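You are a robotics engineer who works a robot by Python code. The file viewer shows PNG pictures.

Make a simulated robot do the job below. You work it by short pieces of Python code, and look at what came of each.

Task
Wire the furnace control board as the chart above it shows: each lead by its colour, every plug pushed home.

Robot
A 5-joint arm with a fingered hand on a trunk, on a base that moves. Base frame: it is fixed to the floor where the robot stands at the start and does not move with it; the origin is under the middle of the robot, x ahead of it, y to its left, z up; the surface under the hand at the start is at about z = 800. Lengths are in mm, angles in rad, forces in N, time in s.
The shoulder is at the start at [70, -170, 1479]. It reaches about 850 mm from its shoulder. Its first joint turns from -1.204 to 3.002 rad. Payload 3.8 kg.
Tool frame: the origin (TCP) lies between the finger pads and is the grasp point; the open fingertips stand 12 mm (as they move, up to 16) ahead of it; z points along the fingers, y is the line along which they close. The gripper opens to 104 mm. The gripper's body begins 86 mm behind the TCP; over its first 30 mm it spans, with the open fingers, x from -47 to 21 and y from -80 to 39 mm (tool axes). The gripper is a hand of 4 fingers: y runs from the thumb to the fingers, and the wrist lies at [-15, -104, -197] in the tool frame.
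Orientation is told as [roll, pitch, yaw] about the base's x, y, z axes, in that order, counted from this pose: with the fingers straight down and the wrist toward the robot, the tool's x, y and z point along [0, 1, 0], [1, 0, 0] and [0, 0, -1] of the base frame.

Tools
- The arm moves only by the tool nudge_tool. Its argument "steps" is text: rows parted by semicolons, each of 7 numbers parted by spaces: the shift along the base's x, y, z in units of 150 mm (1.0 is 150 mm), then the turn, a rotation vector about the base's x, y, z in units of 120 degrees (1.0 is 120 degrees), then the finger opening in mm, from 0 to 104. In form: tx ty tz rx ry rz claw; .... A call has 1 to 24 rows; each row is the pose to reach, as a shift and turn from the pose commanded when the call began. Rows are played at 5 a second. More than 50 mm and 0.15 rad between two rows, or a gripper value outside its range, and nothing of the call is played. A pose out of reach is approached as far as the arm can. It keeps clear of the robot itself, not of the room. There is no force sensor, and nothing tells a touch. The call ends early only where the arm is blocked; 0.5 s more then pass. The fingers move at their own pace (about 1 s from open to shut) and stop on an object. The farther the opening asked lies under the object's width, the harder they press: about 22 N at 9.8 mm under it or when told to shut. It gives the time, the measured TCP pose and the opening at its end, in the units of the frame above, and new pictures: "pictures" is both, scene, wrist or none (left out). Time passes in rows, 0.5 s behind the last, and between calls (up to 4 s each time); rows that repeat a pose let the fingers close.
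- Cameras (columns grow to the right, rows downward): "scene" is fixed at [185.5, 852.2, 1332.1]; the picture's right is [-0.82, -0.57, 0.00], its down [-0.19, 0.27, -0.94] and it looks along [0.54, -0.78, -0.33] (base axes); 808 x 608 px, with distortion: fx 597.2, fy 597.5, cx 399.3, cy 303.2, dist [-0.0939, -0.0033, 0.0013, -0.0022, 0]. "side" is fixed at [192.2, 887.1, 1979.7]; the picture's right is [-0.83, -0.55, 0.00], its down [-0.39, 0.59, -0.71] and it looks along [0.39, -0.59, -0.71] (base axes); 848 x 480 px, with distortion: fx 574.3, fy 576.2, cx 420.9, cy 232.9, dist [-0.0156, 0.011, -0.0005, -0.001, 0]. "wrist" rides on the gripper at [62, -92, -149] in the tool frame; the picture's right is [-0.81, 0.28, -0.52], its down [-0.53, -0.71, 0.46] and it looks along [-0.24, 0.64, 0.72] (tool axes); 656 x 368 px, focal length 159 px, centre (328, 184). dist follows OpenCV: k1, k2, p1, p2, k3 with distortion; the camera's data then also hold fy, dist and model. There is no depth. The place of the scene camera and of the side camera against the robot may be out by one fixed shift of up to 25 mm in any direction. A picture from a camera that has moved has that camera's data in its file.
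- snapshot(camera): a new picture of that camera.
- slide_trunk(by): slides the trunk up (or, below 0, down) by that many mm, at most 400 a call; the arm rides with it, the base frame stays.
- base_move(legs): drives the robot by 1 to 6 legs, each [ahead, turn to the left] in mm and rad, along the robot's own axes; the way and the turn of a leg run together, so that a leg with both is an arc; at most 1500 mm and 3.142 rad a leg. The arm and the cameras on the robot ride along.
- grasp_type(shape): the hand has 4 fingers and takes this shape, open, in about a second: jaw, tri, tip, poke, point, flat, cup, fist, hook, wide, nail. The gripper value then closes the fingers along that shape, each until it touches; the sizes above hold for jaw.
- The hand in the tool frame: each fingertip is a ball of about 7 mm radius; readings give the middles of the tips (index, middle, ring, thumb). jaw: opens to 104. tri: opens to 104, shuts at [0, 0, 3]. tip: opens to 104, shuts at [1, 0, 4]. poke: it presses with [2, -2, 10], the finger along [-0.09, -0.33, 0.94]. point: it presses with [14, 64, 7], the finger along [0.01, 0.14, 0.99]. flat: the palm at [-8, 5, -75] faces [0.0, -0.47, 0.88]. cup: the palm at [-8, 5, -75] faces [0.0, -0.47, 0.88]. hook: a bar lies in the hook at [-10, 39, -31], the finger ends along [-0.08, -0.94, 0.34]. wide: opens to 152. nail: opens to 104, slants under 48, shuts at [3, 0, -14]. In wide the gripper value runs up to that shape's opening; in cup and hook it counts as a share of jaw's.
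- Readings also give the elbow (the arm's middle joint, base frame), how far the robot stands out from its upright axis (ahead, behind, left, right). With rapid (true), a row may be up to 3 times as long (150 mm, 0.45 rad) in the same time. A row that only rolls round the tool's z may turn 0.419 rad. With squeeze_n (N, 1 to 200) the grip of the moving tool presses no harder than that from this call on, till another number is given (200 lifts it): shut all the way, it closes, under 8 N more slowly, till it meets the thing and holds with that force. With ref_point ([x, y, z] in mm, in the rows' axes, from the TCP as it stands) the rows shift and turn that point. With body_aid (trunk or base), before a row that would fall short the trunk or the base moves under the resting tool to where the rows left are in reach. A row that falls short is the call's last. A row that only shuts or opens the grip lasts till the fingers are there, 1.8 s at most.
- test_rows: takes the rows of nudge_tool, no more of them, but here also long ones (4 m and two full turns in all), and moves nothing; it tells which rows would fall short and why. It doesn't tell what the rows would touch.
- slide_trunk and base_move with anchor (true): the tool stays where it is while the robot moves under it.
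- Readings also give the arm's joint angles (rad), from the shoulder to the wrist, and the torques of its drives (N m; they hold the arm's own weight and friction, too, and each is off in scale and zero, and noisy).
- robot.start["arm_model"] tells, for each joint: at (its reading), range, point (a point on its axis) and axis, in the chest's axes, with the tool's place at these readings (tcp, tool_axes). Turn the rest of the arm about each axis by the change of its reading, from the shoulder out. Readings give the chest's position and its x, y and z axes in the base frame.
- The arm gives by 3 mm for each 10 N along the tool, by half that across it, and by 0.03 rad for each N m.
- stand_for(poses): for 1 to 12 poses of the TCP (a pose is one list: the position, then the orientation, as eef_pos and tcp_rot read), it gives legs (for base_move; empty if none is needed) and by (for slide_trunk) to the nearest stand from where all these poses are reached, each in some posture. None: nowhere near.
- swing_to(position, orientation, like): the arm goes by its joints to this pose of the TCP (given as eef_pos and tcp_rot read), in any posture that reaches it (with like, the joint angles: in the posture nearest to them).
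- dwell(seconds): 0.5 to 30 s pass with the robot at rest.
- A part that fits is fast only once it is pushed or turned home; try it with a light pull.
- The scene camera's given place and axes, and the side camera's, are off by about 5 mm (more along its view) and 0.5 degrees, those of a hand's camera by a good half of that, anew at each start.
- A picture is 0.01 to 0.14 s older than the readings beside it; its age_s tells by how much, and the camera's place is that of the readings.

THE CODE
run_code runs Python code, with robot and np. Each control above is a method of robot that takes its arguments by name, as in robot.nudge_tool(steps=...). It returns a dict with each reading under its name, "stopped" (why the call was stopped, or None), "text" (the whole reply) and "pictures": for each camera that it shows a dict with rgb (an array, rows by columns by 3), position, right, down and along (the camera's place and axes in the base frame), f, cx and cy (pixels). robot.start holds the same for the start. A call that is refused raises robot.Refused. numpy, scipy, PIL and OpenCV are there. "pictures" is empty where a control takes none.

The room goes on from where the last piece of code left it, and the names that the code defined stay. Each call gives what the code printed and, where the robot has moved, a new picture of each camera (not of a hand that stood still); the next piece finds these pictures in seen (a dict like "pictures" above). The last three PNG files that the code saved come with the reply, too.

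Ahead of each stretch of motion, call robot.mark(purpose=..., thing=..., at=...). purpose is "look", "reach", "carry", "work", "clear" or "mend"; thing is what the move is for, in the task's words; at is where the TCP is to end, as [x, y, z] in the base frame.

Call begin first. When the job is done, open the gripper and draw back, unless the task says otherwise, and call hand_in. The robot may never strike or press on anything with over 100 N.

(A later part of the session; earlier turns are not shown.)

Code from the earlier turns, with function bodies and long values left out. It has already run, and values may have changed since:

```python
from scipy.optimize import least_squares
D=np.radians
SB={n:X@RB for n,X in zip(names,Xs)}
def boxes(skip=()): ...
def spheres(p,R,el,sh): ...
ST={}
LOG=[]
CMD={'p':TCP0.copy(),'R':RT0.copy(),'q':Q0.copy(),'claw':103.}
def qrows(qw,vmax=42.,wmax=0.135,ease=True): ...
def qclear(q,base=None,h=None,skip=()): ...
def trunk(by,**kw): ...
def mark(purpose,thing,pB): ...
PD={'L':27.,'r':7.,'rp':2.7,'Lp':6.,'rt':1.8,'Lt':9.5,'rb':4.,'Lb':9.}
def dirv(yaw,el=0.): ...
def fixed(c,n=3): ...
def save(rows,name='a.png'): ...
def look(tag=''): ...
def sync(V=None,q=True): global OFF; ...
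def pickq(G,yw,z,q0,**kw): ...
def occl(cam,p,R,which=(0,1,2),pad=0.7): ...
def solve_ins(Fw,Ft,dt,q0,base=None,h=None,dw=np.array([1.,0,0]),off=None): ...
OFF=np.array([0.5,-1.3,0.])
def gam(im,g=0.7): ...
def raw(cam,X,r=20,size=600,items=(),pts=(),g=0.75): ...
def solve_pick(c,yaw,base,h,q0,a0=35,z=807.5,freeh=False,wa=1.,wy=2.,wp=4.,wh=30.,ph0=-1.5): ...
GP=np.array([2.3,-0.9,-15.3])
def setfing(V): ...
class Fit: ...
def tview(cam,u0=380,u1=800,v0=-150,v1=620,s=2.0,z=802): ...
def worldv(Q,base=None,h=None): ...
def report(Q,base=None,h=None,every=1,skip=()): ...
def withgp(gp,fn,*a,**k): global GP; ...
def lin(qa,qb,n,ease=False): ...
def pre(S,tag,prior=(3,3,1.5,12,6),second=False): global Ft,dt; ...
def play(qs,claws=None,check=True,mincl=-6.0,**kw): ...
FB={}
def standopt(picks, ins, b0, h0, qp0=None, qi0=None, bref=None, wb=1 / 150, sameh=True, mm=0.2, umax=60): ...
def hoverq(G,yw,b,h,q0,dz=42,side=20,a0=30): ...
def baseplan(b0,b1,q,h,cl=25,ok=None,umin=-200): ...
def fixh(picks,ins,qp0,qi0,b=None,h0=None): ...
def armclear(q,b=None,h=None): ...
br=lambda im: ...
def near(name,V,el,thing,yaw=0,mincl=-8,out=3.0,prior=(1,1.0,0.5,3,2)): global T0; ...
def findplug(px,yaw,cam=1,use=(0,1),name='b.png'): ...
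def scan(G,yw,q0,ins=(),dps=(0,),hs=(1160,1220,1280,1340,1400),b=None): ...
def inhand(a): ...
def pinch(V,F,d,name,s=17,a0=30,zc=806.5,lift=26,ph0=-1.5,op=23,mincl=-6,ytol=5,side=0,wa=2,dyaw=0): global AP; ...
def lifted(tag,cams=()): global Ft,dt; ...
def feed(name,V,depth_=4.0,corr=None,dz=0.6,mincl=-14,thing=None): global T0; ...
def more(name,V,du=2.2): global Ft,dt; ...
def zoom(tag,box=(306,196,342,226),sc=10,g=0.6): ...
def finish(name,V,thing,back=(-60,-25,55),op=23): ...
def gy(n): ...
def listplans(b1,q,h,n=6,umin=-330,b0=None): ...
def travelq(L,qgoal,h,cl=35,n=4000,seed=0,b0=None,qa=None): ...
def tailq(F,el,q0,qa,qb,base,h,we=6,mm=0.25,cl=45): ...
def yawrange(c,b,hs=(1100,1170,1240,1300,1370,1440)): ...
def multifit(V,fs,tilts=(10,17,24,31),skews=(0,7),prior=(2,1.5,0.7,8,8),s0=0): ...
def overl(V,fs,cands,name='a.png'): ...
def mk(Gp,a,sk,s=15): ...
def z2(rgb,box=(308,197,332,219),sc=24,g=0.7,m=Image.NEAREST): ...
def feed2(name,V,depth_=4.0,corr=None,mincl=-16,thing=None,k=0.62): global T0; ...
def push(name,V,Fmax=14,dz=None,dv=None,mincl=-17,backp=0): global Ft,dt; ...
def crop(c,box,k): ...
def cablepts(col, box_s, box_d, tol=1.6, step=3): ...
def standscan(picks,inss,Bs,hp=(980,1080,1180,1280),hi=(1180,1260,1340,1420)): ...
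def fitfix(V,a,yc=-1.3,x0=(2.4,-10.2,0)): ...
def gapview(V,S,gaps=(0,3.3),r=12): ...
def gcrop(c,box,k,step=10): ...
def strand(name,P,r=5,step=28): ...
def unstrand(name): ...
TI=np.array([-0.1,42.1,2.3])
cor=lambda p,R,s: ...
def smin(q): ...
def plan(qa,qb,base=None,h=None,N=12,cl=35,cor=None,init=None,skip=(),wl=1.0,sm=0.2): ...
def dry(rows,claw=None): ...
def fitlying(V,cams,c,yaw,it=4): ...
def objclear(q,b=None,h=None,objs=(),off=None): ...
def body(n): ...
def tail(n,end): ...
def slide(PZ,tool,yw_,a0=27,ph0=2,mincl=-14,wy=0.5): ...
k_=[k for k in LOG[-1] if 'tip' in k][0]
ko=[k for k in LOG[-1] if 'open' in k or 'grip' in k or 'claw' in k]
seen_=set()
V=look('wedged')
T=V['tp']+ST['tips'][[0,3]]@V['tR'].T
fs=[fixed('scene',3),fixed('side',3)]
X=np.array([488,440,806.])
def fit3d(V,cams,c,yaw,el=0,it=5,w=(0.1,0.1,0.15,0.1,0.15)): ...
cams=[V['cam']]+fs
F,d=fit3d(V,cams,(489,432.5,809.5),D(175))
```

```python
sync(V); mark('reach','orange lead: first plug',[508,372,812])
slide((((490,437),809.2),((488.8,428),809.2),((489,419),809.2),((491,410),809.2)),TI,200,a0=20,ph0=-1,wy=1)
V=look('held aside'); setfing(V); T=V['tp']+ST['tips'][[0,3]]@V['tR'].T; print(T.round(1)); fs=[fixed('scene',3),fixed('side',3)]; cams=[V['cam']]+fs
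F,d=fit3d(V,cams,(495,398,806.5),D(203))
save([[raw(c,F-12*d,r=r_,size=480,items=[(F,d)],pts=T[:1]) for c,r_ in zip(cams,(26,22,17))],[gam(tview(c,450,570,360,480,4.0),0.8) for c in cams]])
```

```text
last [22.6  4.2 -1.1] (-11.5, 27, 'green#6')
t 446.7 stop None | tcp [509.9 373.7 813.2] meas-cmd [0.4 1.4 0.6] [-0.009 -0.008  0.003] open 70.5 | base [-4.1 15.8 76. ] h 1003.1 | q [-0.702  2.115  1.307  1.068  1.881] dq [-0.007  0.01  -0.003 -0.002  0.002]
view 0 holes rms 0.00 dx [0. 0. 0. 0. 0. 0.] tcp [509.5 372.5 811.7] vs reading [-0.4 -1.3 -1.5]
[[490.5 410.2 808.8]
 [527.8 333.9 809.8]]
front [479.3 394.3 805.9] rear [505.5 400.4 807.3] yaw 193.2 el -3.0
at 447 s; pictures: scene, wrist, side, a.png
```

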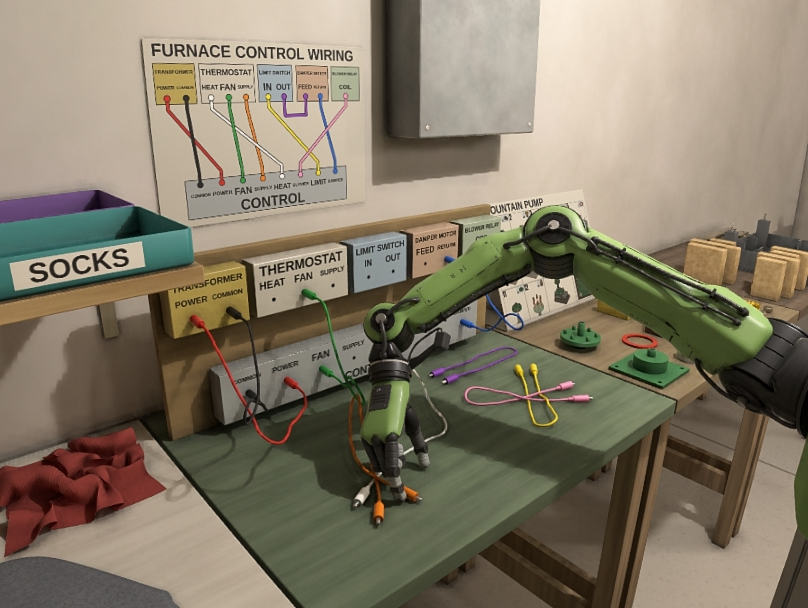

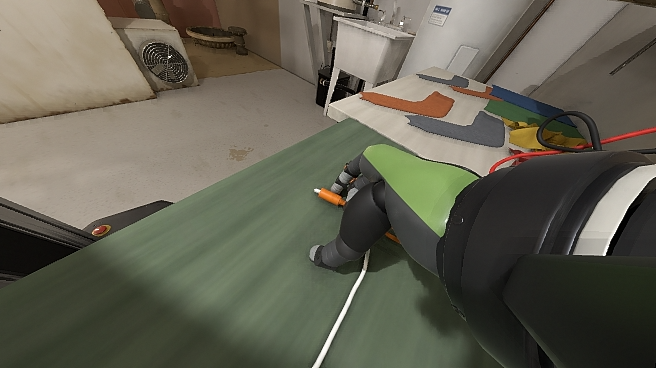

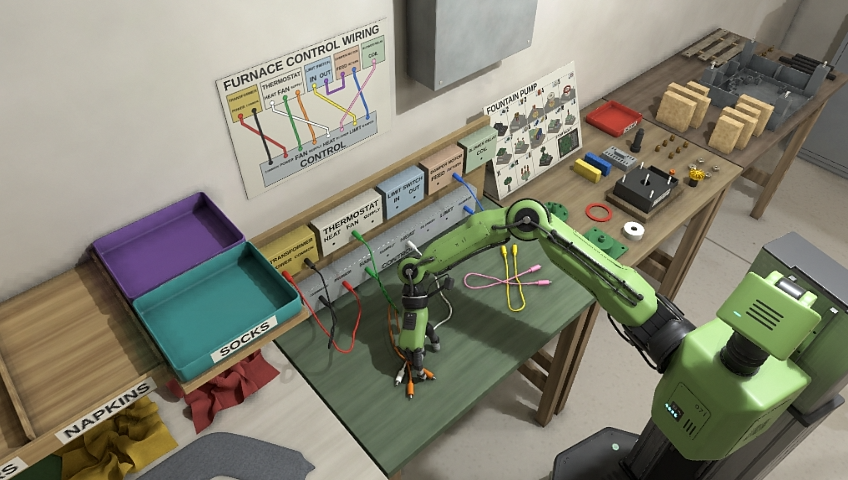

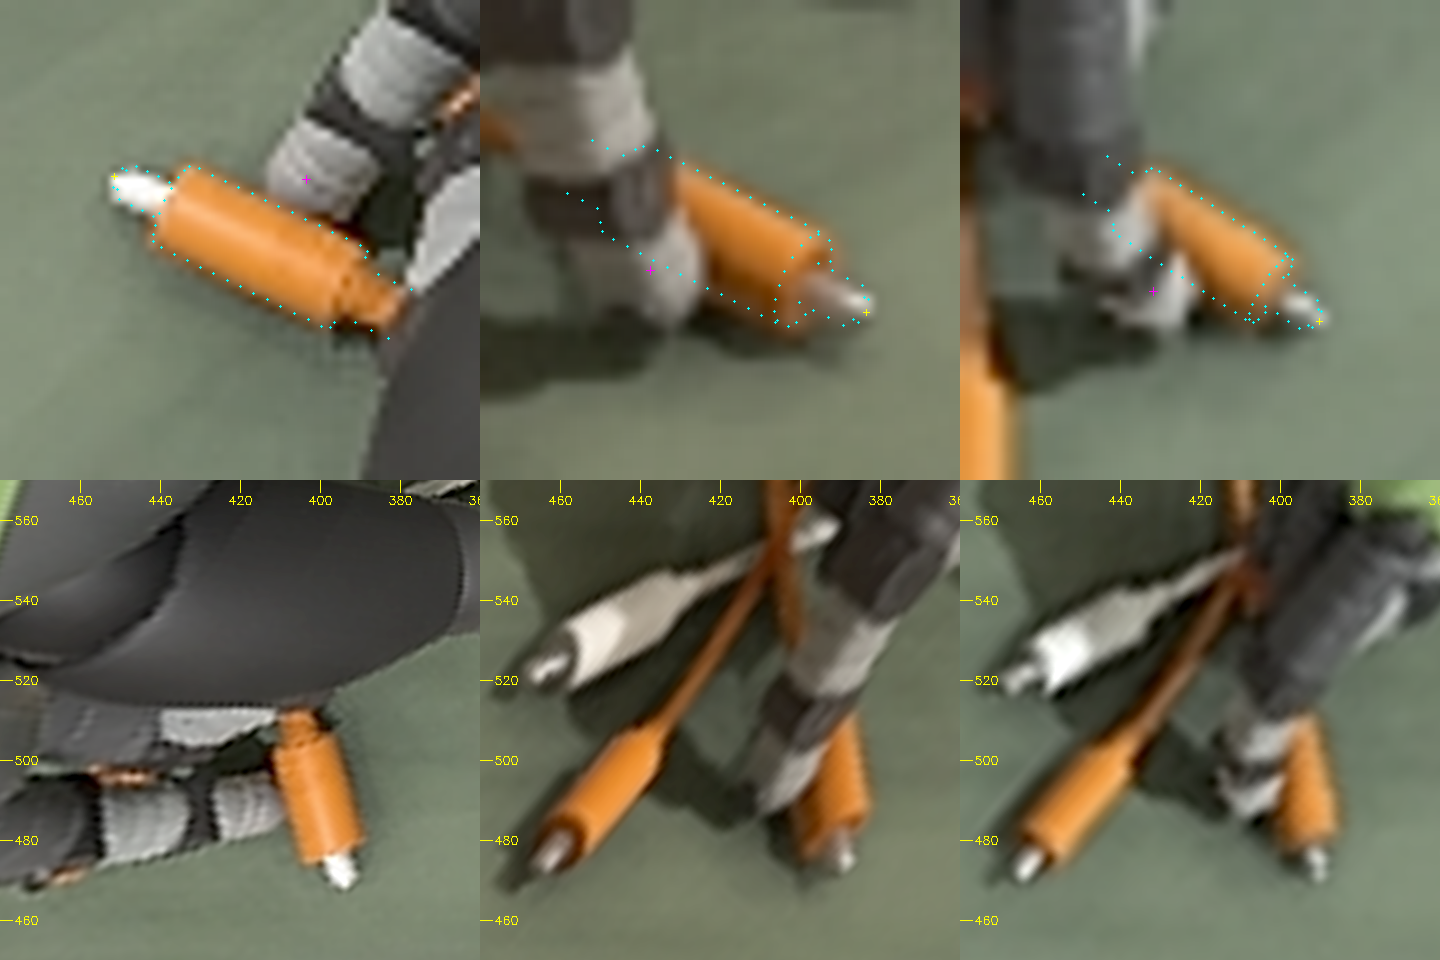

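```python
FB['orangeB']=(F,d); FB['orangeA']=fitlying(V,fs,(488,452),D(137))
objs=[body('orangeA'),body('white2'),tail('orangeA',[550,408,808]),tail('white2',[560,385,802])]
for G_,y_ in (((495,391),195),((496,386),196),((497,380),198)):
    q,e,er=pickq(np.r_[G_,806.],D(y_),806.5,CMD['q'],a0=27,ph0=-2,wa=1,wy=1.5); print(G_,e,objclear(q,objs=objs))
sync(V)
def tirow(P,z,op,tz,q,yw_=198,a0=25,ph0=-2):
    tool=np.array([np.interp(op,[20,36,50],[3,2,0]),op/2+7.2,tz]); q,e,er=withgp(tool,pickq,np.r_[P,806.],D(yw_),z,q,a0=a0,ph0=ph0,wa=1,wy=1.5); assert er<0.3; return q,e
q1,e=tirow((491.5,407),809.2,66,1.3,CMD['q'],200,24,-1.3); q2,e=tirow((492.3,404),809,62,0,q1,199,25,-1.6); print(e)
play([q1,q2],[66,62],mincl=-16); print(ST['tips'][[0,3]].tolist(),(ST['p']+ST['tips'][[0,3]]@ST['R'].T).round(1).tolist())
```

```text
front [475.5 462.2 805.5] yaw 140.7
(495, 391) [23.4 -1.1 -1.9] [('orangeA', 5.5, 10), ('white2', 4.3, 14), ('orangeA cable', 0.8, 14), ('white2 cable', 6.3, 14)]
(496, 386) [24.  -0.9 -1.9] [('orangeA', 9.3, 10), ('white2', 7.1, 14), ('orangeA cable', -0.4, 14), ('white2 cable', 7.5, 14)]
(497, 380) [24.3 -0.8 -2. ] [('orangeA', 14.1, 10), ('white2', 11.1, 14), ('orangeA cable', -0.5, 14), ('white2 cable', 9.7, 14)]
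[26.3  0.4 -1.6]
t 447.9 stop None | tcp [507.3 366.7 808.4] meas-cmd [ 0.6 -0.7 -0.7] [-0.007  0.006 -0.   ] open 68.2 | base [-3.2 14.4 75.9] h 1003.6 | q [-0.684  2.063  1.325  1.058  1.958] dq [-0.005  0.002 -0.008  0.012  0.005]
[[1.4, 28.1, -0.7], [3.2, -30.3, -0.4]] [[497.1, 392.9, 810.3], [514.8, 337.2, 809.5]]
at 448 s; pictures: scene, wrist, side
```

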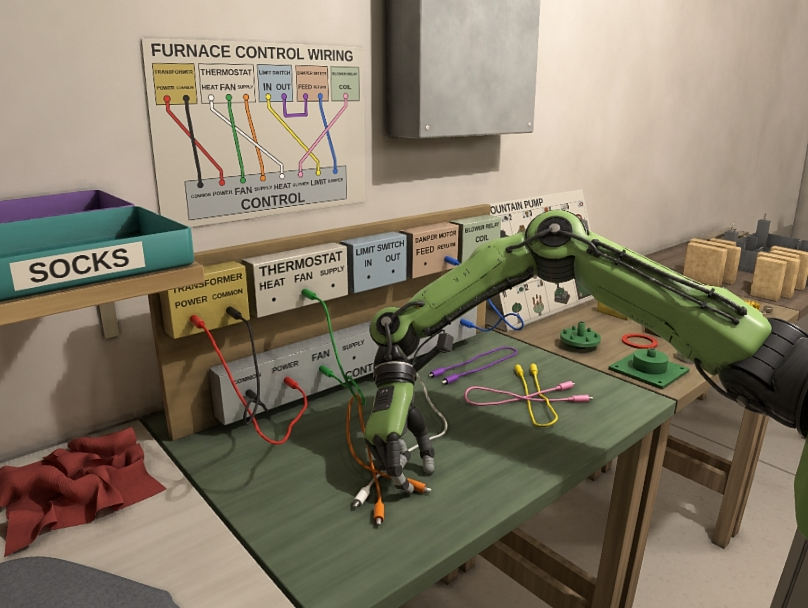

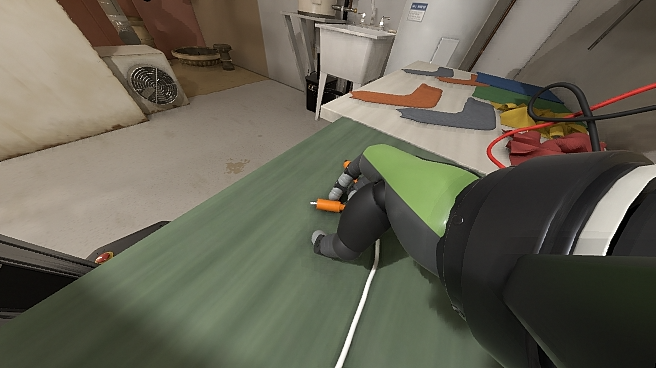

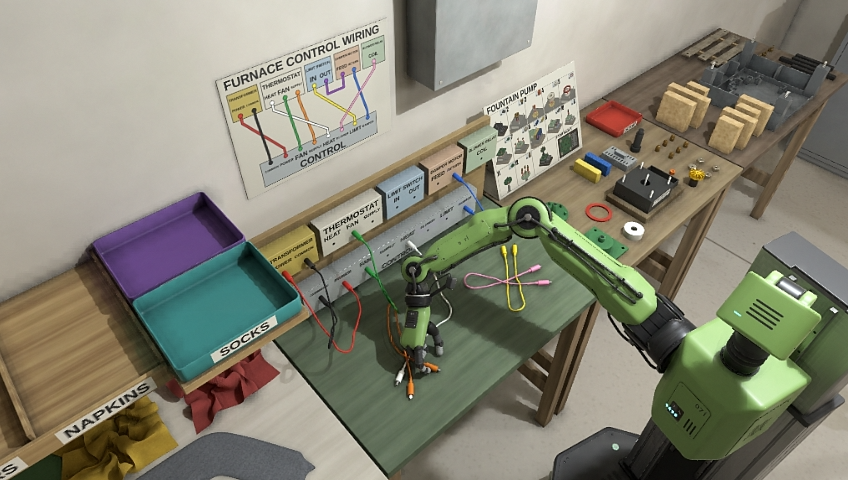

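```python
V=look('narrow 62'); setfing(V); print(LOG[-1]['opening'],ST['tips'][[0,3]].tolist(),V['tips'][[0,3]].tolist()); T=V['tp']+ST['tips'][[0,3]]@V['tR'].T; print(T.round(1)); fs=[fixed('scene',3),fixed('side',3)]; cams=[V['cam']]+fs
F,d=fit3d(V,cams,(498,380,806),D(205))
save([[raw(c,F-12*d,r=r_,size=480,items=[(F,d)],pts=T) for c,r_ in zip(cams,(36,26,20))]])
```

```text
view 0 holes rms 0.00 dx [0. 0. 0. 0. 0. 0.] tcp [506.7 365.5 808.8] vs reading [-0.6 -1.2  0.4]
68.2 [[1.4, 28.1, -0.7], [3.2, -30.3, -0.4]] [[1.4, 28.1, -0.7], [3.2, -30.3, -0.4]]
[[496.5 391.7 810.7]
 [514.2 336.  809.9]]
front [486.4 372.3 805.3] rear [510.6 384.  808.1] yaw 205.7 el -5.8
at 454 s; pictures: a.png
```

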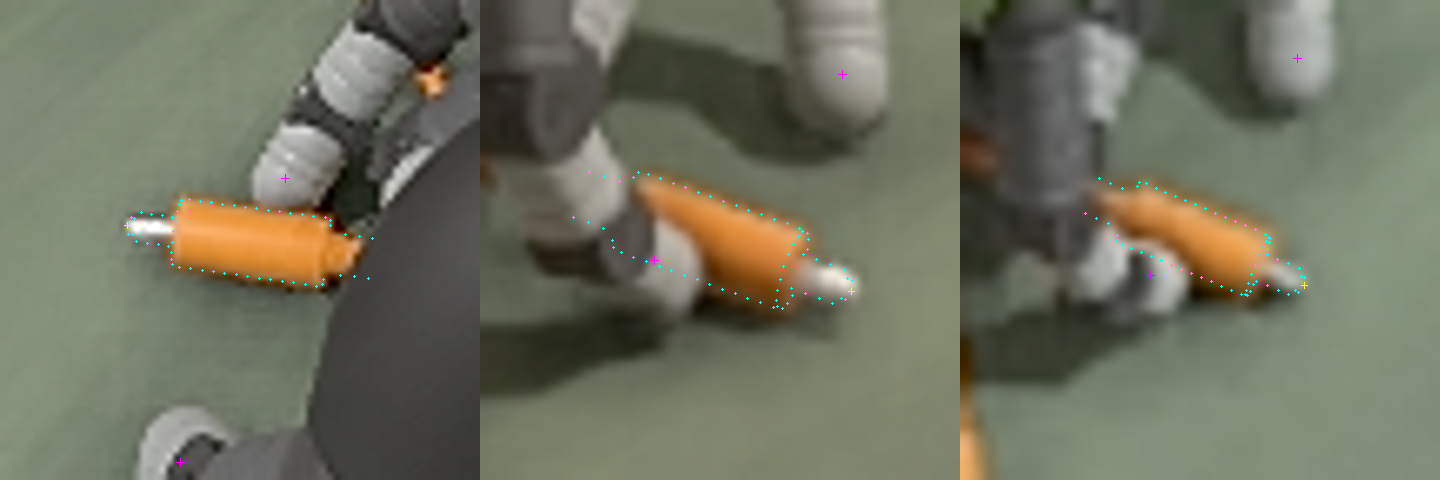

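```python
sync(V); c0=np.array([505.3,363.9]); G=np.array([497.3,390.]); qs=[];q=CMD['q']; ops=[57,52,47,38,29,20]
for op,tz,tx,k,z in zip(ops,(-4.5,-9.5,-12.8,-13.8,-14.2,-14.4),(1.8,1,1,2,2.4,2.7),(0.06,0.11,0.18,0.44,0.73,1),(810,809.5,808.3,807.6,807.2,806.8)):
    q,e,er=withgp([tx,0,tz],pickq,np.r_[c0+(G-c0)*k,806.],D(199-k*1.5),z,q,a0=26-3*k,ph0=-1.8,wa=1,wy=1.5); qs.append(q); print(e,er,objclear(q,objs=objs[:1]),qclear(q)[0])
print(GP); play(qs+[qs[-1]],ops+[20],mincl=-16)
V=look('around orangeB'); setfing(V); T=V['tp']+ST['tips'][[0,3]]@V['tR'].T; print(T.round(1),ST['tips'][[0,3]].tolist()); fs=[fixed('scene',2),fixed('side',2)]; cams=[V['cam']]+fs
F,d=fit3d(V,cams,(494,389,806),D(199))
save([[raw(c,F-12*d,r=r_,size=480,items=[(F,d)],pts=T) for c,r_ in zip(cams,(30,26,20))]])
```

```text
[26.7  0.2 -1.8] 0.0 [('orangeA', 34.9, 10)] (-12.8, 27, 'green#6')
[26.5  0.2 -1.8] 0.0 [('orangeA', 31.4, 10)] (-10.4, 27, 'green#6')
[26.   0.2 -1.8] 0.0 [('orangeA', 28.1, 10)] (-8.2, 27, 'green#6')
[24.4 -0.1 -1.8] 0.0 [('orangeA', 21.1, 10)] (-5.8, 17, 'orange#4')
[22.7 -0.3 -1.8] 0.0 [('orangeA', 13.9, 10)] (-5.3, 17, 'orange#4')
[21.1 -0.6 -1.8] 0.0 [('orangeA', 7.7, 10)] (-0.5, 17, 'orange#4')
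[  2.3  -0.9 -15.3]
t 457.8 stop None | tcp [495.7 390.  806.4] meas-cmd [ 1.3  1.3 11.1] [-0.014 -0.001  0.01 ] open 68.2 | base [-4.9 12.3 75.9] h 1003.1 | q [-0.674  2.114  1.415  0.88   1.969] dq [ 0.003  0.025 -0.026  0.037  0.019]
view 0 holes rms 0.00 dx [0. 0. 0. 0. 0. 0.] tcp [496.2 390.3 806.8] vs reading [0.5 0.2 0.4]
[[487.8 411.5 809.1]
 [496.  356.4 809.7]] [[2.2, 22.8, -1.2], [10.9, -32.2, 0.4]]
front [484.4 377.1 805.5] rear [508.9 388.2 808.1] yaw 204.4 el -5.6
at 458 s; pictures: scene, wrist, side, a.png
```

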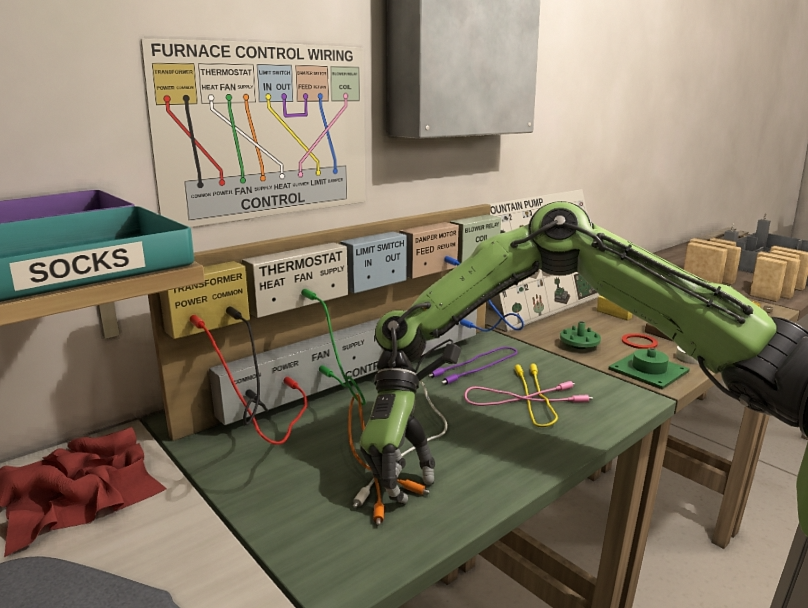

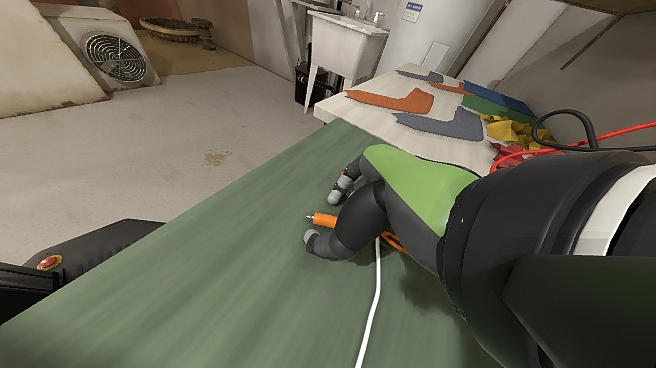

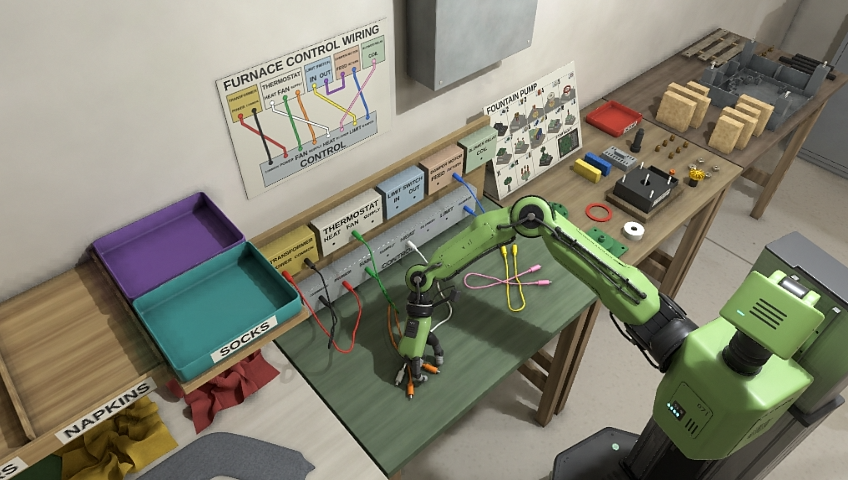

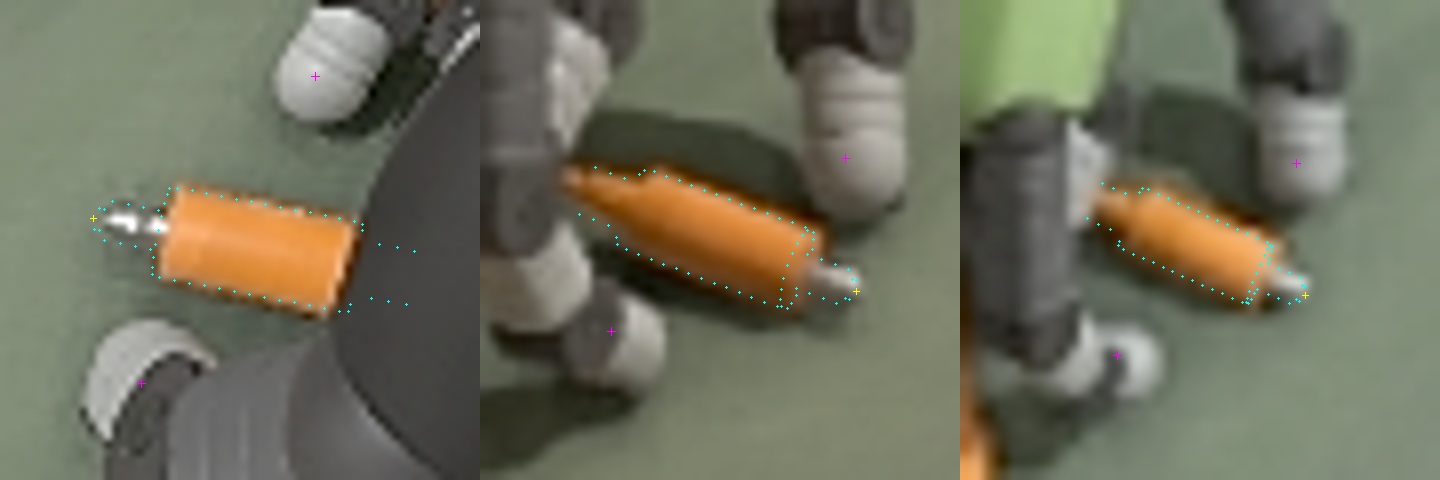

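```python
FB['orangeB']=(F,d); q0=CMD['q'].copy(); qs=[];q=q0
G,yw=gy('orangeB'); lf=np.array([-d[1],d[0],0])
for P,z in (((497.3,390),819),((497.5,389),832),(G[:2]+lf[:2]*6,848)):
    q,e,er=withgp([2.7,0,-14.4],pickq,np.r_[P,806.],D(198),z,q,a0=23,ph0=-1.8,wa=1,wy=1.5); qs.append(q)
mark('mend','lift the fingertips off the bench',[G[0],G[1],835])
play(qs,[70,70,70],mincl=-16); print(ST['tips'][[0,3]].tolist())
V=look('lifted off'); setfing(V); fs=[fixed('scene',2),fixed('side',2)]; cams=[V['cam']]+fs
F,d=fitlying(V,cams,(497,383),D(204)); FB['orangeB']=(F,d)
save([[raw(c,F-12*d,r=r_,size=480,items=[(F,d)]) for c,r_ in zip(cams,(30,26,20))]])
G,yw=gy('orangeB')
for h in (905,930,960,1003):
    q,_,e,er=solve_pick(G-OFF,yw,ST['base'],h,CMD['q'],a0=30,z=806.5-OFF[2],wa=1.5,wy=1.5); print(h,e,er,q.round(2),objclear(q,ST['base'],h,objs),qclear(q,ST['base'],h,skip=('table',)),armclear(q,ST['base'],h))
```

```text
t 459.0 stop None | tcp [501.8 381.1 831.5] meas-cmd [ 1.   1.  -3.7] [ 0.014  0.004 -0.008] open 70.3 | base [-3.  13.9 76. ] h 1004.2 | q [-0.627  2.08   1.351  1.035  2.   ] dq [ 0.004 -0.016  0.008 -0.012 -0.008]
[[0.3, 41.4, 2.9], [-1.2, -42.7, 2.2]]
view 0 holes rms 0.00 dx [0. 0. 0. 0. 0. 0.] tcp [501.  381.5 832. ] vs reading [-0.9  0.4  0.5]
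front [483.9 377.5 805.5] yaw 206.9
905 [25.  -3.2 -1.3] 0.01 [-0.57  2.18  1.29  1.19  2.04] [('orangeA', 8.1, 10), ('white2', 5.4, 14), ('orangeA cable', -1.0, 14), ('white2 cable', 7.6, 14)] ((-16.2, 28, 'green#6'), 257) (54, 257)
930 [24.3 -3.6 -1.2] 0.01 [-0.6   2.16  1.32  1.12  2.  ] [('orangeA', 8.3, 10), ('white2', 5.7, 14), ('orangeA cable', -0.6, 14), ('white2 cable', 7.8, 14)] ((-14.2, 28, 'green#6'), 261) (57, 261)
960 [23.  -4.3 -1.1] 0.01 [-0.64  2.14  1.35  1.04  1.96] [('orangeA', 8.6, 10), ('white2', 6.2, 14), ('orangeA cable', 0.1, 14), ('white2 cable', 8.2, 14)] ((-10.3, 28, 'green#6'), 265) (62, 265)
1003 [20. -6. -1.] 0.02 [-0.7   2.11  1.42  0.89  1.9 ] [('orangeA', 9.3, 10), ('white2', 7.7, 14), ('orangeA cable', 1.8, 14), ('white2 cable', 9.4, 14)] ((-1.3, 28, 'green#6'), 270) (74, 270)
at 459 s; pictures: scene, wrist, side, a.png
```

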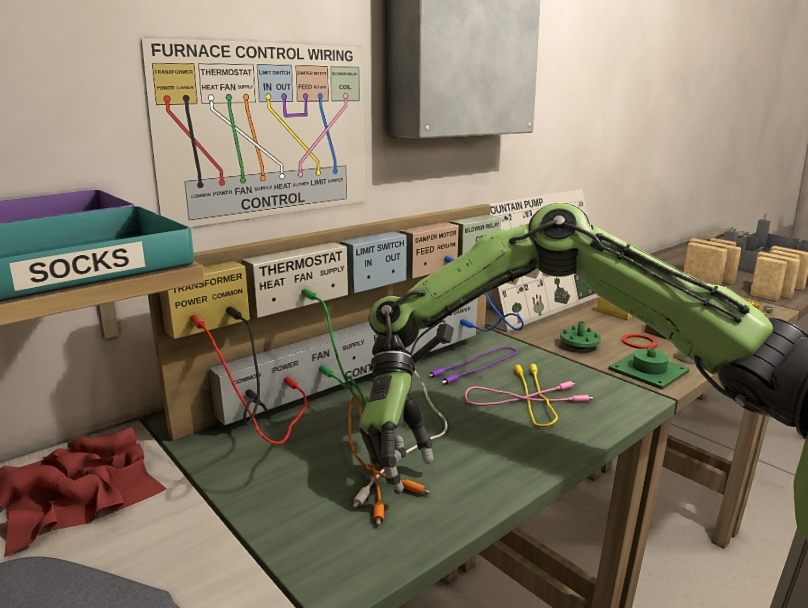

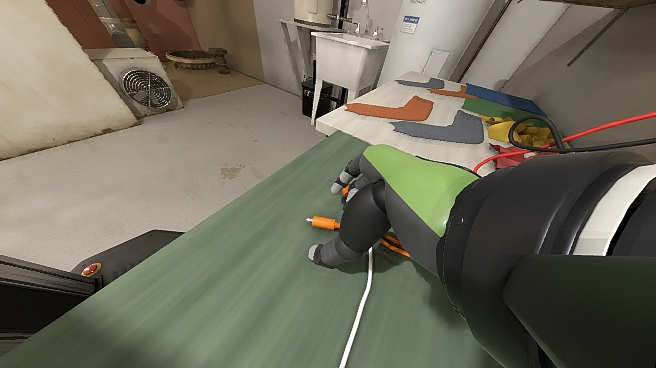

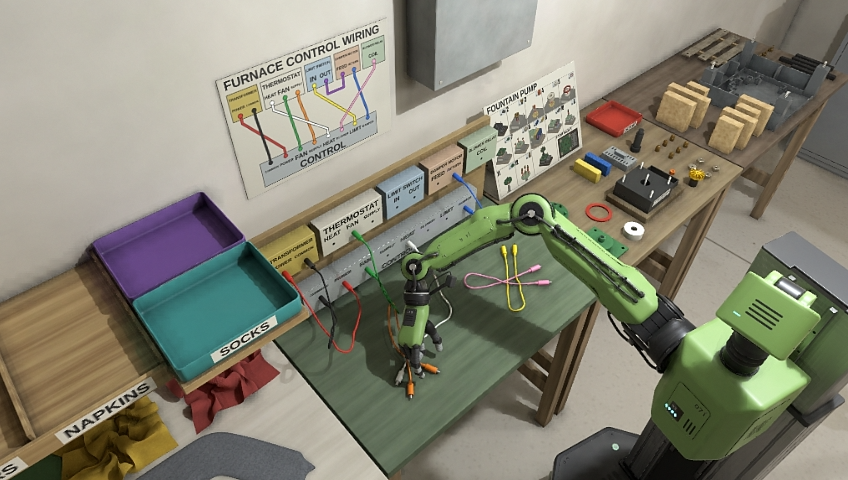

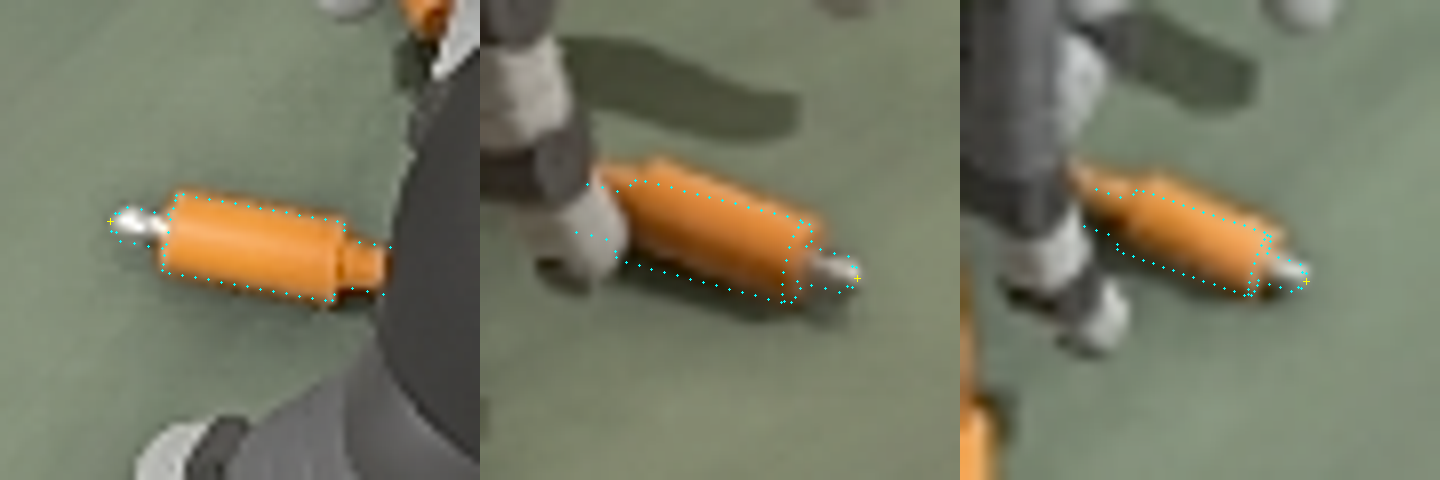

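```python
F,d=fit3d(V,cams,(496.5,382.7,806.8),D(204.5),D(-5)); elB=np.degrees(np.arcsin(d[2])); dh=d*[1,1,0]/np.linalg.norm(d[:2]); Fh=np.r_[F[:2],805.5]
sync(V); G=Fh-17*dh; qm,e,er=pickq(G,np.arctan2(dh[1],dh[0]),806.5+32,CMD['q'],a0=22,wa=1.5,wy=1.5); print(e,er)
mark('reach','orange lead: first plug',G)
play(lin(CMD['q'],qm,4),[50,23,23,23],mincl=-12); print(ST['tips'][[0,3]].tolist())
assert ST['tips'][0][2]<-10 and ST['tips'][3][2]<-10
V=look('above orangeB')
Gp=pinch(V,Fh,dh,'orange lead: first plug',a0=20,zc=806.8,ph0=-1.8,mincl=-12,wa=1.5)
AP=AP-elB; V=lifted('lifted orangeB',cams=(0,1))
```

```text
front [483.6 377.3 806.6] rear [508.4 387.6 809.7] yaw 202.6 el -6.5
[22.7  0.4 -1.5] 0.0
t 461.0 stop None | tcp [494.4 384.2 825.2] meas-cmd [-1.   2.8  1.5] [-0.002 -0.004  0.003] open 22.4 | base [-3.  13.9 76. ] h 1004.2 | q [-0.654  2.129  1.372  1.018  1.93 ] dq [ 0.003  0.007  0.005 -0.002  0.003]
[[2.2, 18.0, -14.2], [2.2, -19.8, -14.5]]
view 0 holes rms 0.00 dx [0. 0. 0. 0. 0. 0.] tcp [493.5 384.5 823.8] vs reading [-0.9  0.3 -1.4]
pick [-0.69  2.1   1.42  0.91  1.87] [19.8 -0.1 -1.8] 0.0 ((-0.9, 28, 'green#6'), 271)
t 462.5 stop None | tcp [496.9 383.3 792.7] meas-cmd [ 2.  -0.9 -4.4] [-0.005 -0.005 -0.005] open 22.8 | base [-4.2 15.9 76. ] h 1007.6 | q [-0.698  2.103  1.412  0.902  1.868] dq [-0.006  0.002 -0.003 -0.007  0.002]
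tips z [805.7 805.2]
t 464.4 stop None | tcp [498.2 383.5 792.7] meas-cmd [ 3.  -0.9 -3.9] [-0.005 -0.005 -0.006] open 8.4 | base [-3.7 16.  76. ] h 1007.3 | q [-0.7    2.103  1.414  0.901  1.868] dq [-0.008  0.002 -0.001 -0.008  0.002]
tips [[4.3, 10.2, -13.7], [2.6, -12.5, -16.1]]
t 465.5 stop None | tcp [497.5 383.5 815.6] meas-cmd [0.4 2.2 1.8] [-0.001  0.002 -0.002] open 7.7 | base [-2.1 15.  76. ] h 1001.8 | q [-0.651  2.105  1.382  1.     1.869] dq [ 0.004  0.003 -0.001  0.003  0.007]
view 0 holes rms 0.00 dx [0. 0. 0. 0. 0. 0.] tcp [495.6 383.  814.8] vs reading [-1.9 -0.5 -0.8]
in hand: moved [ 1.9 -3.8 -0.7 -2.2  0.4] sd [0.1 0.1 0.1 0.6 0.4] | s=-15 pt [  4.4  -1.7 -13.1] tilt 24.2 skew 0.4
pinch at s=-16.6, plug axis 0.7 mm beyond the tips
at 466 s; pictures: scene, wrist, side, a.png
```

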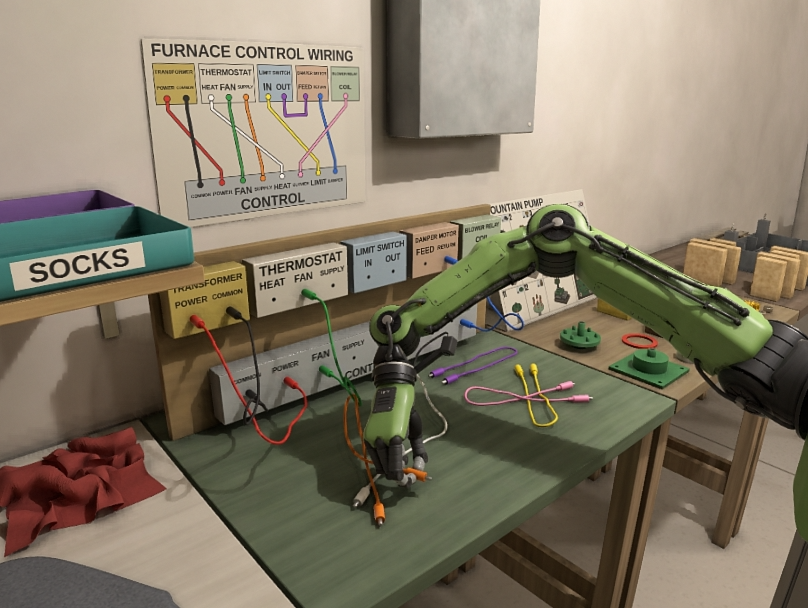

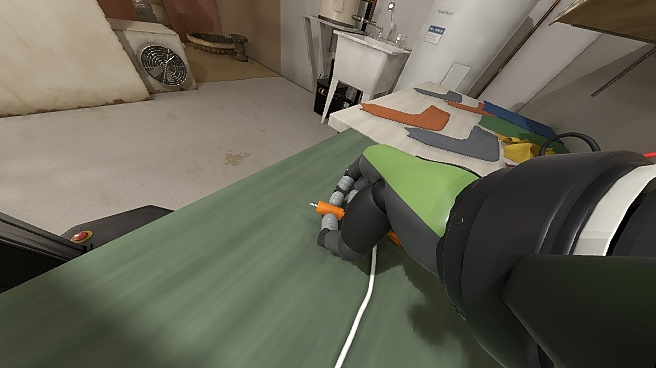

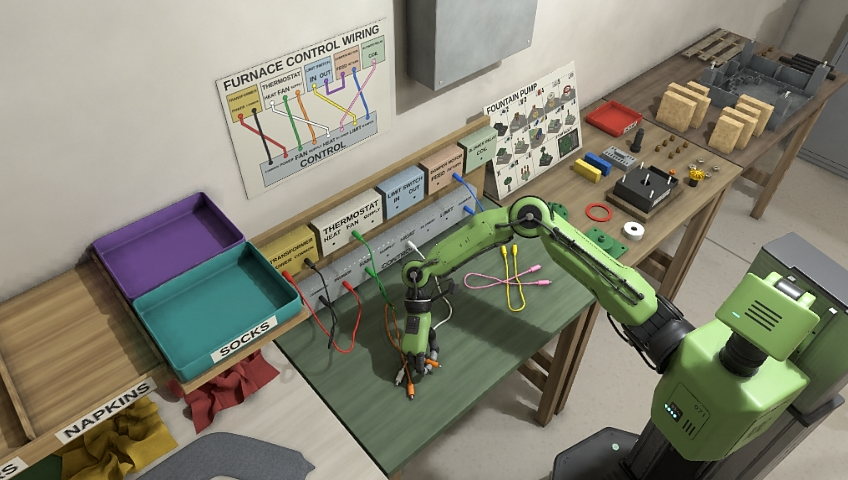

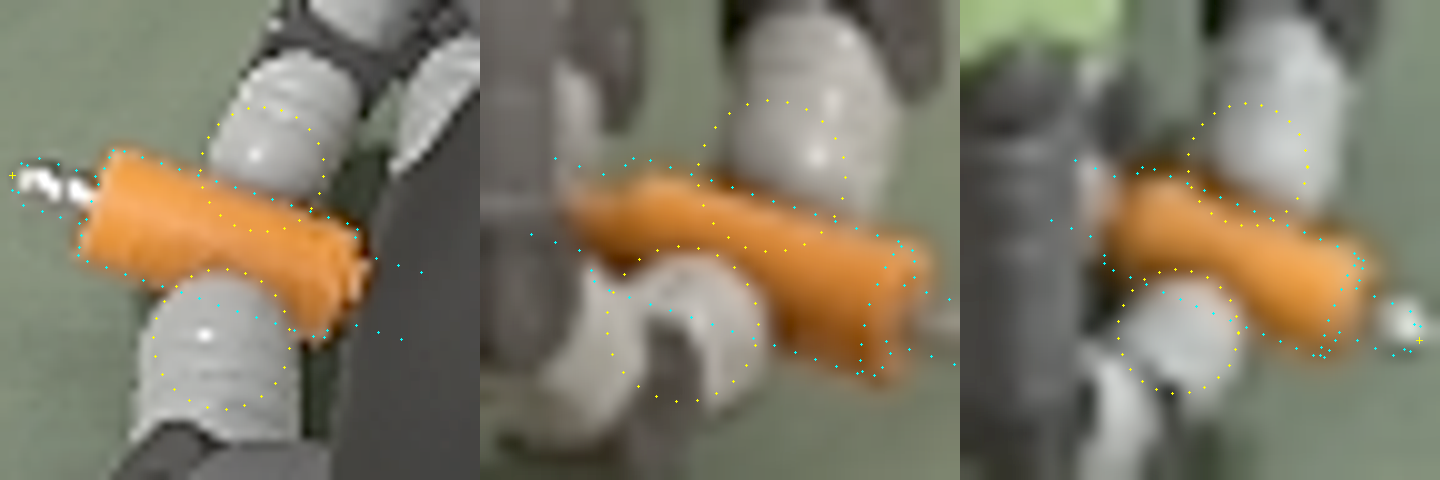

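```python
sync(V); S=SB['C_SUPPLY']; b=ST['base']; Fp,dp_=mk([4.2,-1.5,-12.8],28.5,0.3)
for h in (1070,1100,1130,1160,1200):
    q,ph,er=solve_ins(S,Fp,dp_,np.array([0.6,0.8,0.9,-1.7,2.4]),b,h); q2,_,er2=solve_ins(S+[-48,-2,14],Fp,dp_,q,b,h,dw=dirv(D(6),D(8))); print(h,ph,er,q.round(2),qclear(q,b,h)[0],armclear(q,b,h),q2.round(2),er2,armclear(q2,b,h))
    p,R,el,sh,c=worldv(q[None],b,h); c_,rad=spheres(p,R,el,sh); B,nm=boxes(('upper','ctrl','table')); dd=np.linalg.norm(np.maximum(np.maximum(B[:,0::2]-c_[0][:,None],c_[0][:,None]-B[:,1::2]),0),axis=-1)-rad[:,None]
    print('    ',[(nm[j],round(dd[:,j].min()),int(dd[:,j].argmin())) for j in np.argsort(dd.min(0))[:4]])
```

```text
1070 13.7 0.0 [ 0.8   0.94  0.98 -1.93  2.37] (-12.0, 29, 'green#1') (41, 260) [ 0.49  0.98  1.4  -2.    2.47] 17.99 (55, 258)
     [('green#1', 0, 29), ('green#0', 5, 29), ('white#0', 9, 2), ('C_HEAT', 10, 2)]
1100 12.7 0.0 [ 0.76  0.92  0.95 -1.87  2.4 ] (-14.5, 29, 'green#1') (40, 256) [ 0.47  0.95  1.38 -2.    2.49] 8.33 (74, 253)
     [('green#1', -3, 29), ('green#0', 3, 29), ('white#0', 10, 2), ('C_HEAT', 11, 2)]
1130 12.2 0.0 [ 0.73  0.89  0.9  -1.81  2.43] (-15.8, 29, 'green#1') (40, 251) [ 0.44  0.92  1.35 -1.98  2.52] 0.0 (80, 248)
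     [('green#1', -4, 29), ('green#0', 2, 29), ('green#2', 10, 29), ('white#0', 11, 2)]
1160 12.2 0.0 [ 0.7   0.87  0.85 -1.74  2.46] (-15.8, 29, 'green#1') (42, 247) [ 0.41  0.89  1.31 -1.92  2.56] 0.0 (83, 244)
     [('green#1', -4, 29), ('green#0', 2, 29), ('green#2', 10, 29), ('white#0', 11, 2)]
1200 12.9 0.0 [ 0.68  0.84  0.76 -1.63  2.5 ] (-14.0, 29, 'green#1') (45, 241) [ 0.37  0.85  1.25 -1.82  2.61] 0.0 (88, 238)
     [('green#1', -2, 29), ('green#0', 4, 29), ('white#0', 10, 2), ('C_HEAT', 11, 2)]
at 466 s; pictures: none, as the robot has not moved
```

```python
h1=1150; unstrand('orange'); OA=np.array([655,365,870.])
qi,ph,er=solve_ins(S-[21,0,0]-OFF,Fp,dp_,np.array([0.6,0.8,0.9,-1.7,2.4]),b,h1); qv,_,er2=solve_ins(S+[-50,-6,18]-OFF,Fp,dp_,qi,b,h1,dw=dirv(D(8),D(8))); print(qi.round(2),ph,er,qv.round(2),er2)
def cor(p,R,s): return np.r_[np.maximum(np.linalg.norm(p-OA,axis=1)-195,0)/5,np.maximum(np.interp(s,[0,0.55,1],[950,935,865])-p[:,2],0)/5]
Q=plan(CMD['q'],qv,base=b,h=h1,N=12,cl=30,cor=cor,init=np.array([[-0.55,1.8,1.8,0.3,2.0],[-0.3,1.2,2.1,-0.6,2.2],[-0.05,0.95,2.0,-1.4,2.45]])); rows=qrows(np.vstack([Q,qi]),vmax=32); report(rows,b,h1,every=3); print(min(smin(q) for q in rows))
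```

```text
[ 0.65  0.87  0.99 -1.87  2.47] 9.6 0.0 [ 0.39  0.92  1.35 -1.96  2.52] 0.0
0 [-0.62  2.05  1.41  0.93  1.89] tcp [499. 386. 961.] yaw -160 el -9 elbow [ 499.   81. 1261.] cl 83 self 276
3 [-0.48  1.8   1.56  0.6   1.97] tcp [505. 411. 949.] yaw 180 el -4 elbow [ 515.   22. 1205.] cl 59 self 303
6 [-0.36  1.55  1.7   0.25  2.05] tcp [506. 439. 944.] yaw 161 el 8 elbow [ 514.  -16. 1132.] cl 41 self 312
9 [-0.25  1.3   1.83 -0.11  2.14] tcp [507. 463. 942.] yaw 143 el 22 elbow [ 498.  -31. 1055.] cl 34 self 294
12 [-0.14  1.08  1.95 -0.52  2.22] tcp [512. 476. 939.] yaw 120 el 34 elbow [471. -24. 987.] cl 41 self 259
15 [-0.04  0.92  2.07 -0.98  2.31] tcp [523. 466. 934.] yaw 93 el 36 elbow [447.  -4. 944.] cl 40 self 228
18 [ 0.    0.9   2.14 -1.45  2.38] tcp [555. 415. 918.] yaw 70 el 27 elbow [445.   6. 940.] cl 36 self 219
21 [ 0.03  0.95  2.05 -1.76  2.42] tcp [613. 346. 900.] yaw 52 el 18 elbow [456.   9. 954.] cl 29 self 235
24 [ 0.12  0.97  1.8  -1.93  2.46] tcp [680. 282. 882.] yaw 32 el 12 elbow [463.  24. 962.] cl 29 self 256
27 [ 0.38  0.92  1.38 -1.96  2.52] tcp [742. 252. 869.] yaw 9 el 7 elbow [467.  76. 970.] cl 11 self 249
30 [ 0.65  0.87  0.99 -1.87  2.47] tcp [771. 260. 852.] yaw 1 el -1 elbow [469. 130. 994.] cl -8 self 245
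rows 31 min clear -8.0 self 219 marg 0.05
0.2563191773867708
at 466 s; pictures: none, as the robot has not moved
```

```python
GA=np.array([640,375,885.])
def cor(p,R,s): return np.r_[np.maximum(np.linalg.norm(p-OA,axis=1)-200,0)/5,np.maximum(np.interp(s,[0,0.55,1],[945,925,865])-p[:,2],0)/6,np.maximum(p[:,1]-np.interp(s,[0,0.5,0.75,1],[395,385,310,265]),0)/7,np.maximum(95-np.linalg.norm(p-GA,axis=1),0)/4]
for init in ([[-0.6,1.8,1.7,0.3,1.9],[-0.4,1.25,2.1,-0.4,2.0],[-0.15,0.95,2.1,-1.3,2.4]],):
    Q=plan(CMD['q'],qv,base=b,h=h1,N=12,cl=30,cor=cor,init=np.array(init),sm=0.25); rows=qrows(np.vstack([Q,qi]),vmax=32); report(rows,b,h1,every=3); dry(rows)
```

```text
0 [-0.63  2.06  1.42  0.93  1.9 ] tcp [493. 384. 958.] yaw -160 el -8 elbow [ 499.   83. 1261.] cl 83 self 276
3 [-0.53  1.83  1.62  0.58  2.07] tcp [475. 405. 935.] yaw 179 el 1 elbow [ 514.   29. 1210.] cl 66 self 301
6 [-0.45  1.62  1.79  0.19  2.21] tcp [471. 430. 923.] yaw 159 el 11 elbow [ 516.   -8. 1152.] cl 58 self 310
9 [-0.38  1.44  1.92 -0.23  2.31] tcp [494. 446. 918.] yaw 137 el 19 elbow [ 508.  -29. 1097.] cl 52 self 294
12 [-0.29  1.27  2.01 -0.64  2.39] tcp [527. 444. 915.] yaw 114 el 26 elbow [ 493.  -38. 1044.] cl 36 self 270
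15 [-0.18  1.1   2.1  -1.08  2.46] tcp [552. 424. 915.] yaw 88 el 29 elbow [474. -30. 994.] cl 31 self 242
18 [-0.09  1.    2.23 -1.56  2.53] tcp [553. 382. 924.] yaw 66 el 27 elbow [460. -14. 965.] cl 45 self 214
21 [-0.08  1.02  2.21 -1.92  2.55] tcp [589. 305. 908.] yaw 48 el 18 elbow [463. -13. 970.] cl 63 self 220
24 [ 0.07  1.    1.85 -1.95  2.54] tcp [676. 273. 889.] yaw 31 el 15 elbow [466.  13. 968.] cl 38 self 258
27 [ 0.38  0.92  1.38 -1.96  2.52] tcp [742. 251. 869.] yaw 9 el 7 elbow [467.  76. 970.] cl 12 self 249
30 [ 0.65  0.87  0.99 -1.87  2.47] tcp [771. 260. 852.] yaw 1 el -1 elbow [469. 130. 994.] cl -8 self 245
rows 31 min clear -8.0 self 210 marg 0.05
smin 0.18 would fall short: row 20 (row 20: the arm can't take that pose from this posture; short by 62.0 mm and 6.021 rad; another posture of the arm reaches t
at 466 s; pictures: scene, wrist, side
```

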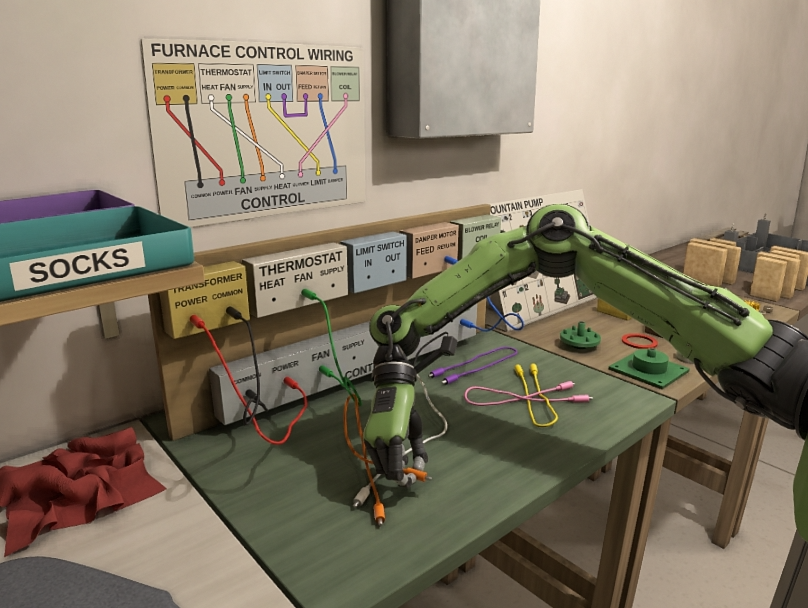

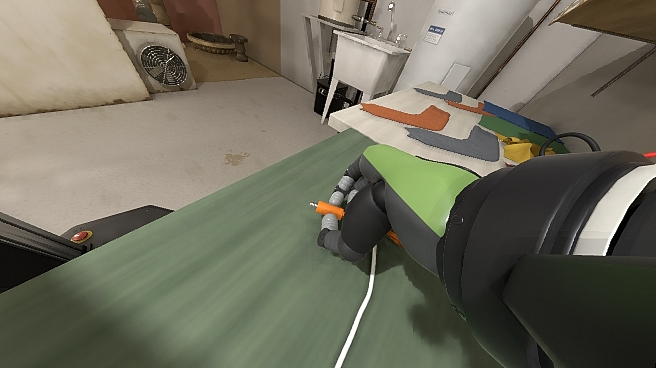

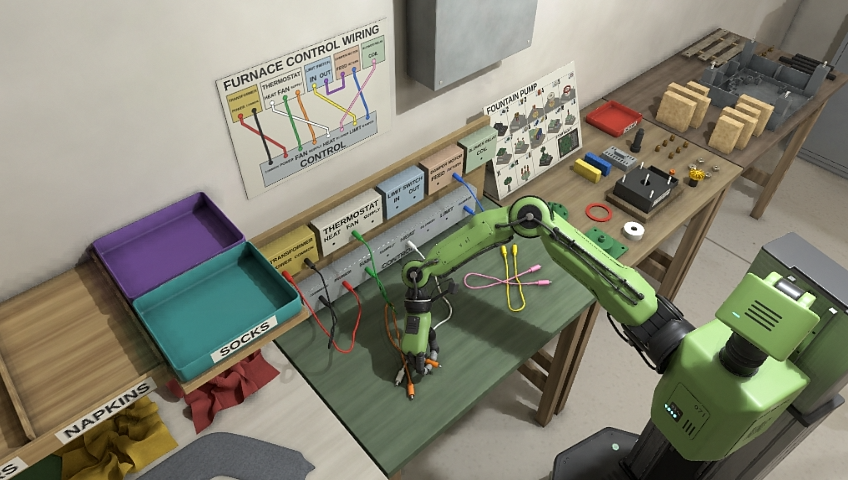

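```python
mark('carry','orange lead: first plug to C_SUPPLY',S-[34,0,10])
trunk(h1-ST['h']); play(rows[:-2],0,squeeze_n=12,mincl=-10)
V=pre(S,'via C_SUPPLY',prior=(2,2,1,10,3),second=False)
```

```text
t 467.9 stop None | tcp [496.4 382.1 961.4] meas-cmd [ 0.2 -1.3 -5.5] [-0.002 -0.     0.001] open 7.7 | base [-2.8 16.  76. ] h 1152.3 | q [-0.658  2.1    1.386  0.993  1.864] dq [-0.007 -0.005  0.004 -0.007 -0.005]
t 475.9 stop None | tcp [751.9 248.7 861.7] meas-cmd [-1.9 -1.4 -3.4] [-0.002 -0.001  0.001] open 5.7 | base [-2.7 15.1 76. ] h 1153.1 | q [ 0.476  0.899  1.223 -1.943  2.508] dq [-0.01  -0.001  0.006 -0.002  0.005]
view 5 holes rms 0.25 dx [ 0.287 -1.459  0.895  0.001  0.001 -0.   ] tcp [751.4 249.1 861.6] vs reading [-0.5  0.4 -0.1]
in hand: moved [ 0.3  1.3  0.4 -3.6 -1.2] sd [0.2 0.6 0.4 2.1 1.4] | s=-15 pt [  4.1  -1.2 -11.8] tilt 20.5 skew -0.8
pinch at s=-16.6, plug axis 1.8 mm beyond the tips
pin tip - hole [-30.3   -8.91  15.85] dir [0.972 0.069 0.223] tips [[3.6, 9.1, -13.0], [2.8, -13.5, -15.0]] torque [ 7.53 15.86  3.26  0.06  0.03]
at 476 s; pictures: scene, wrist, side, a.png
```

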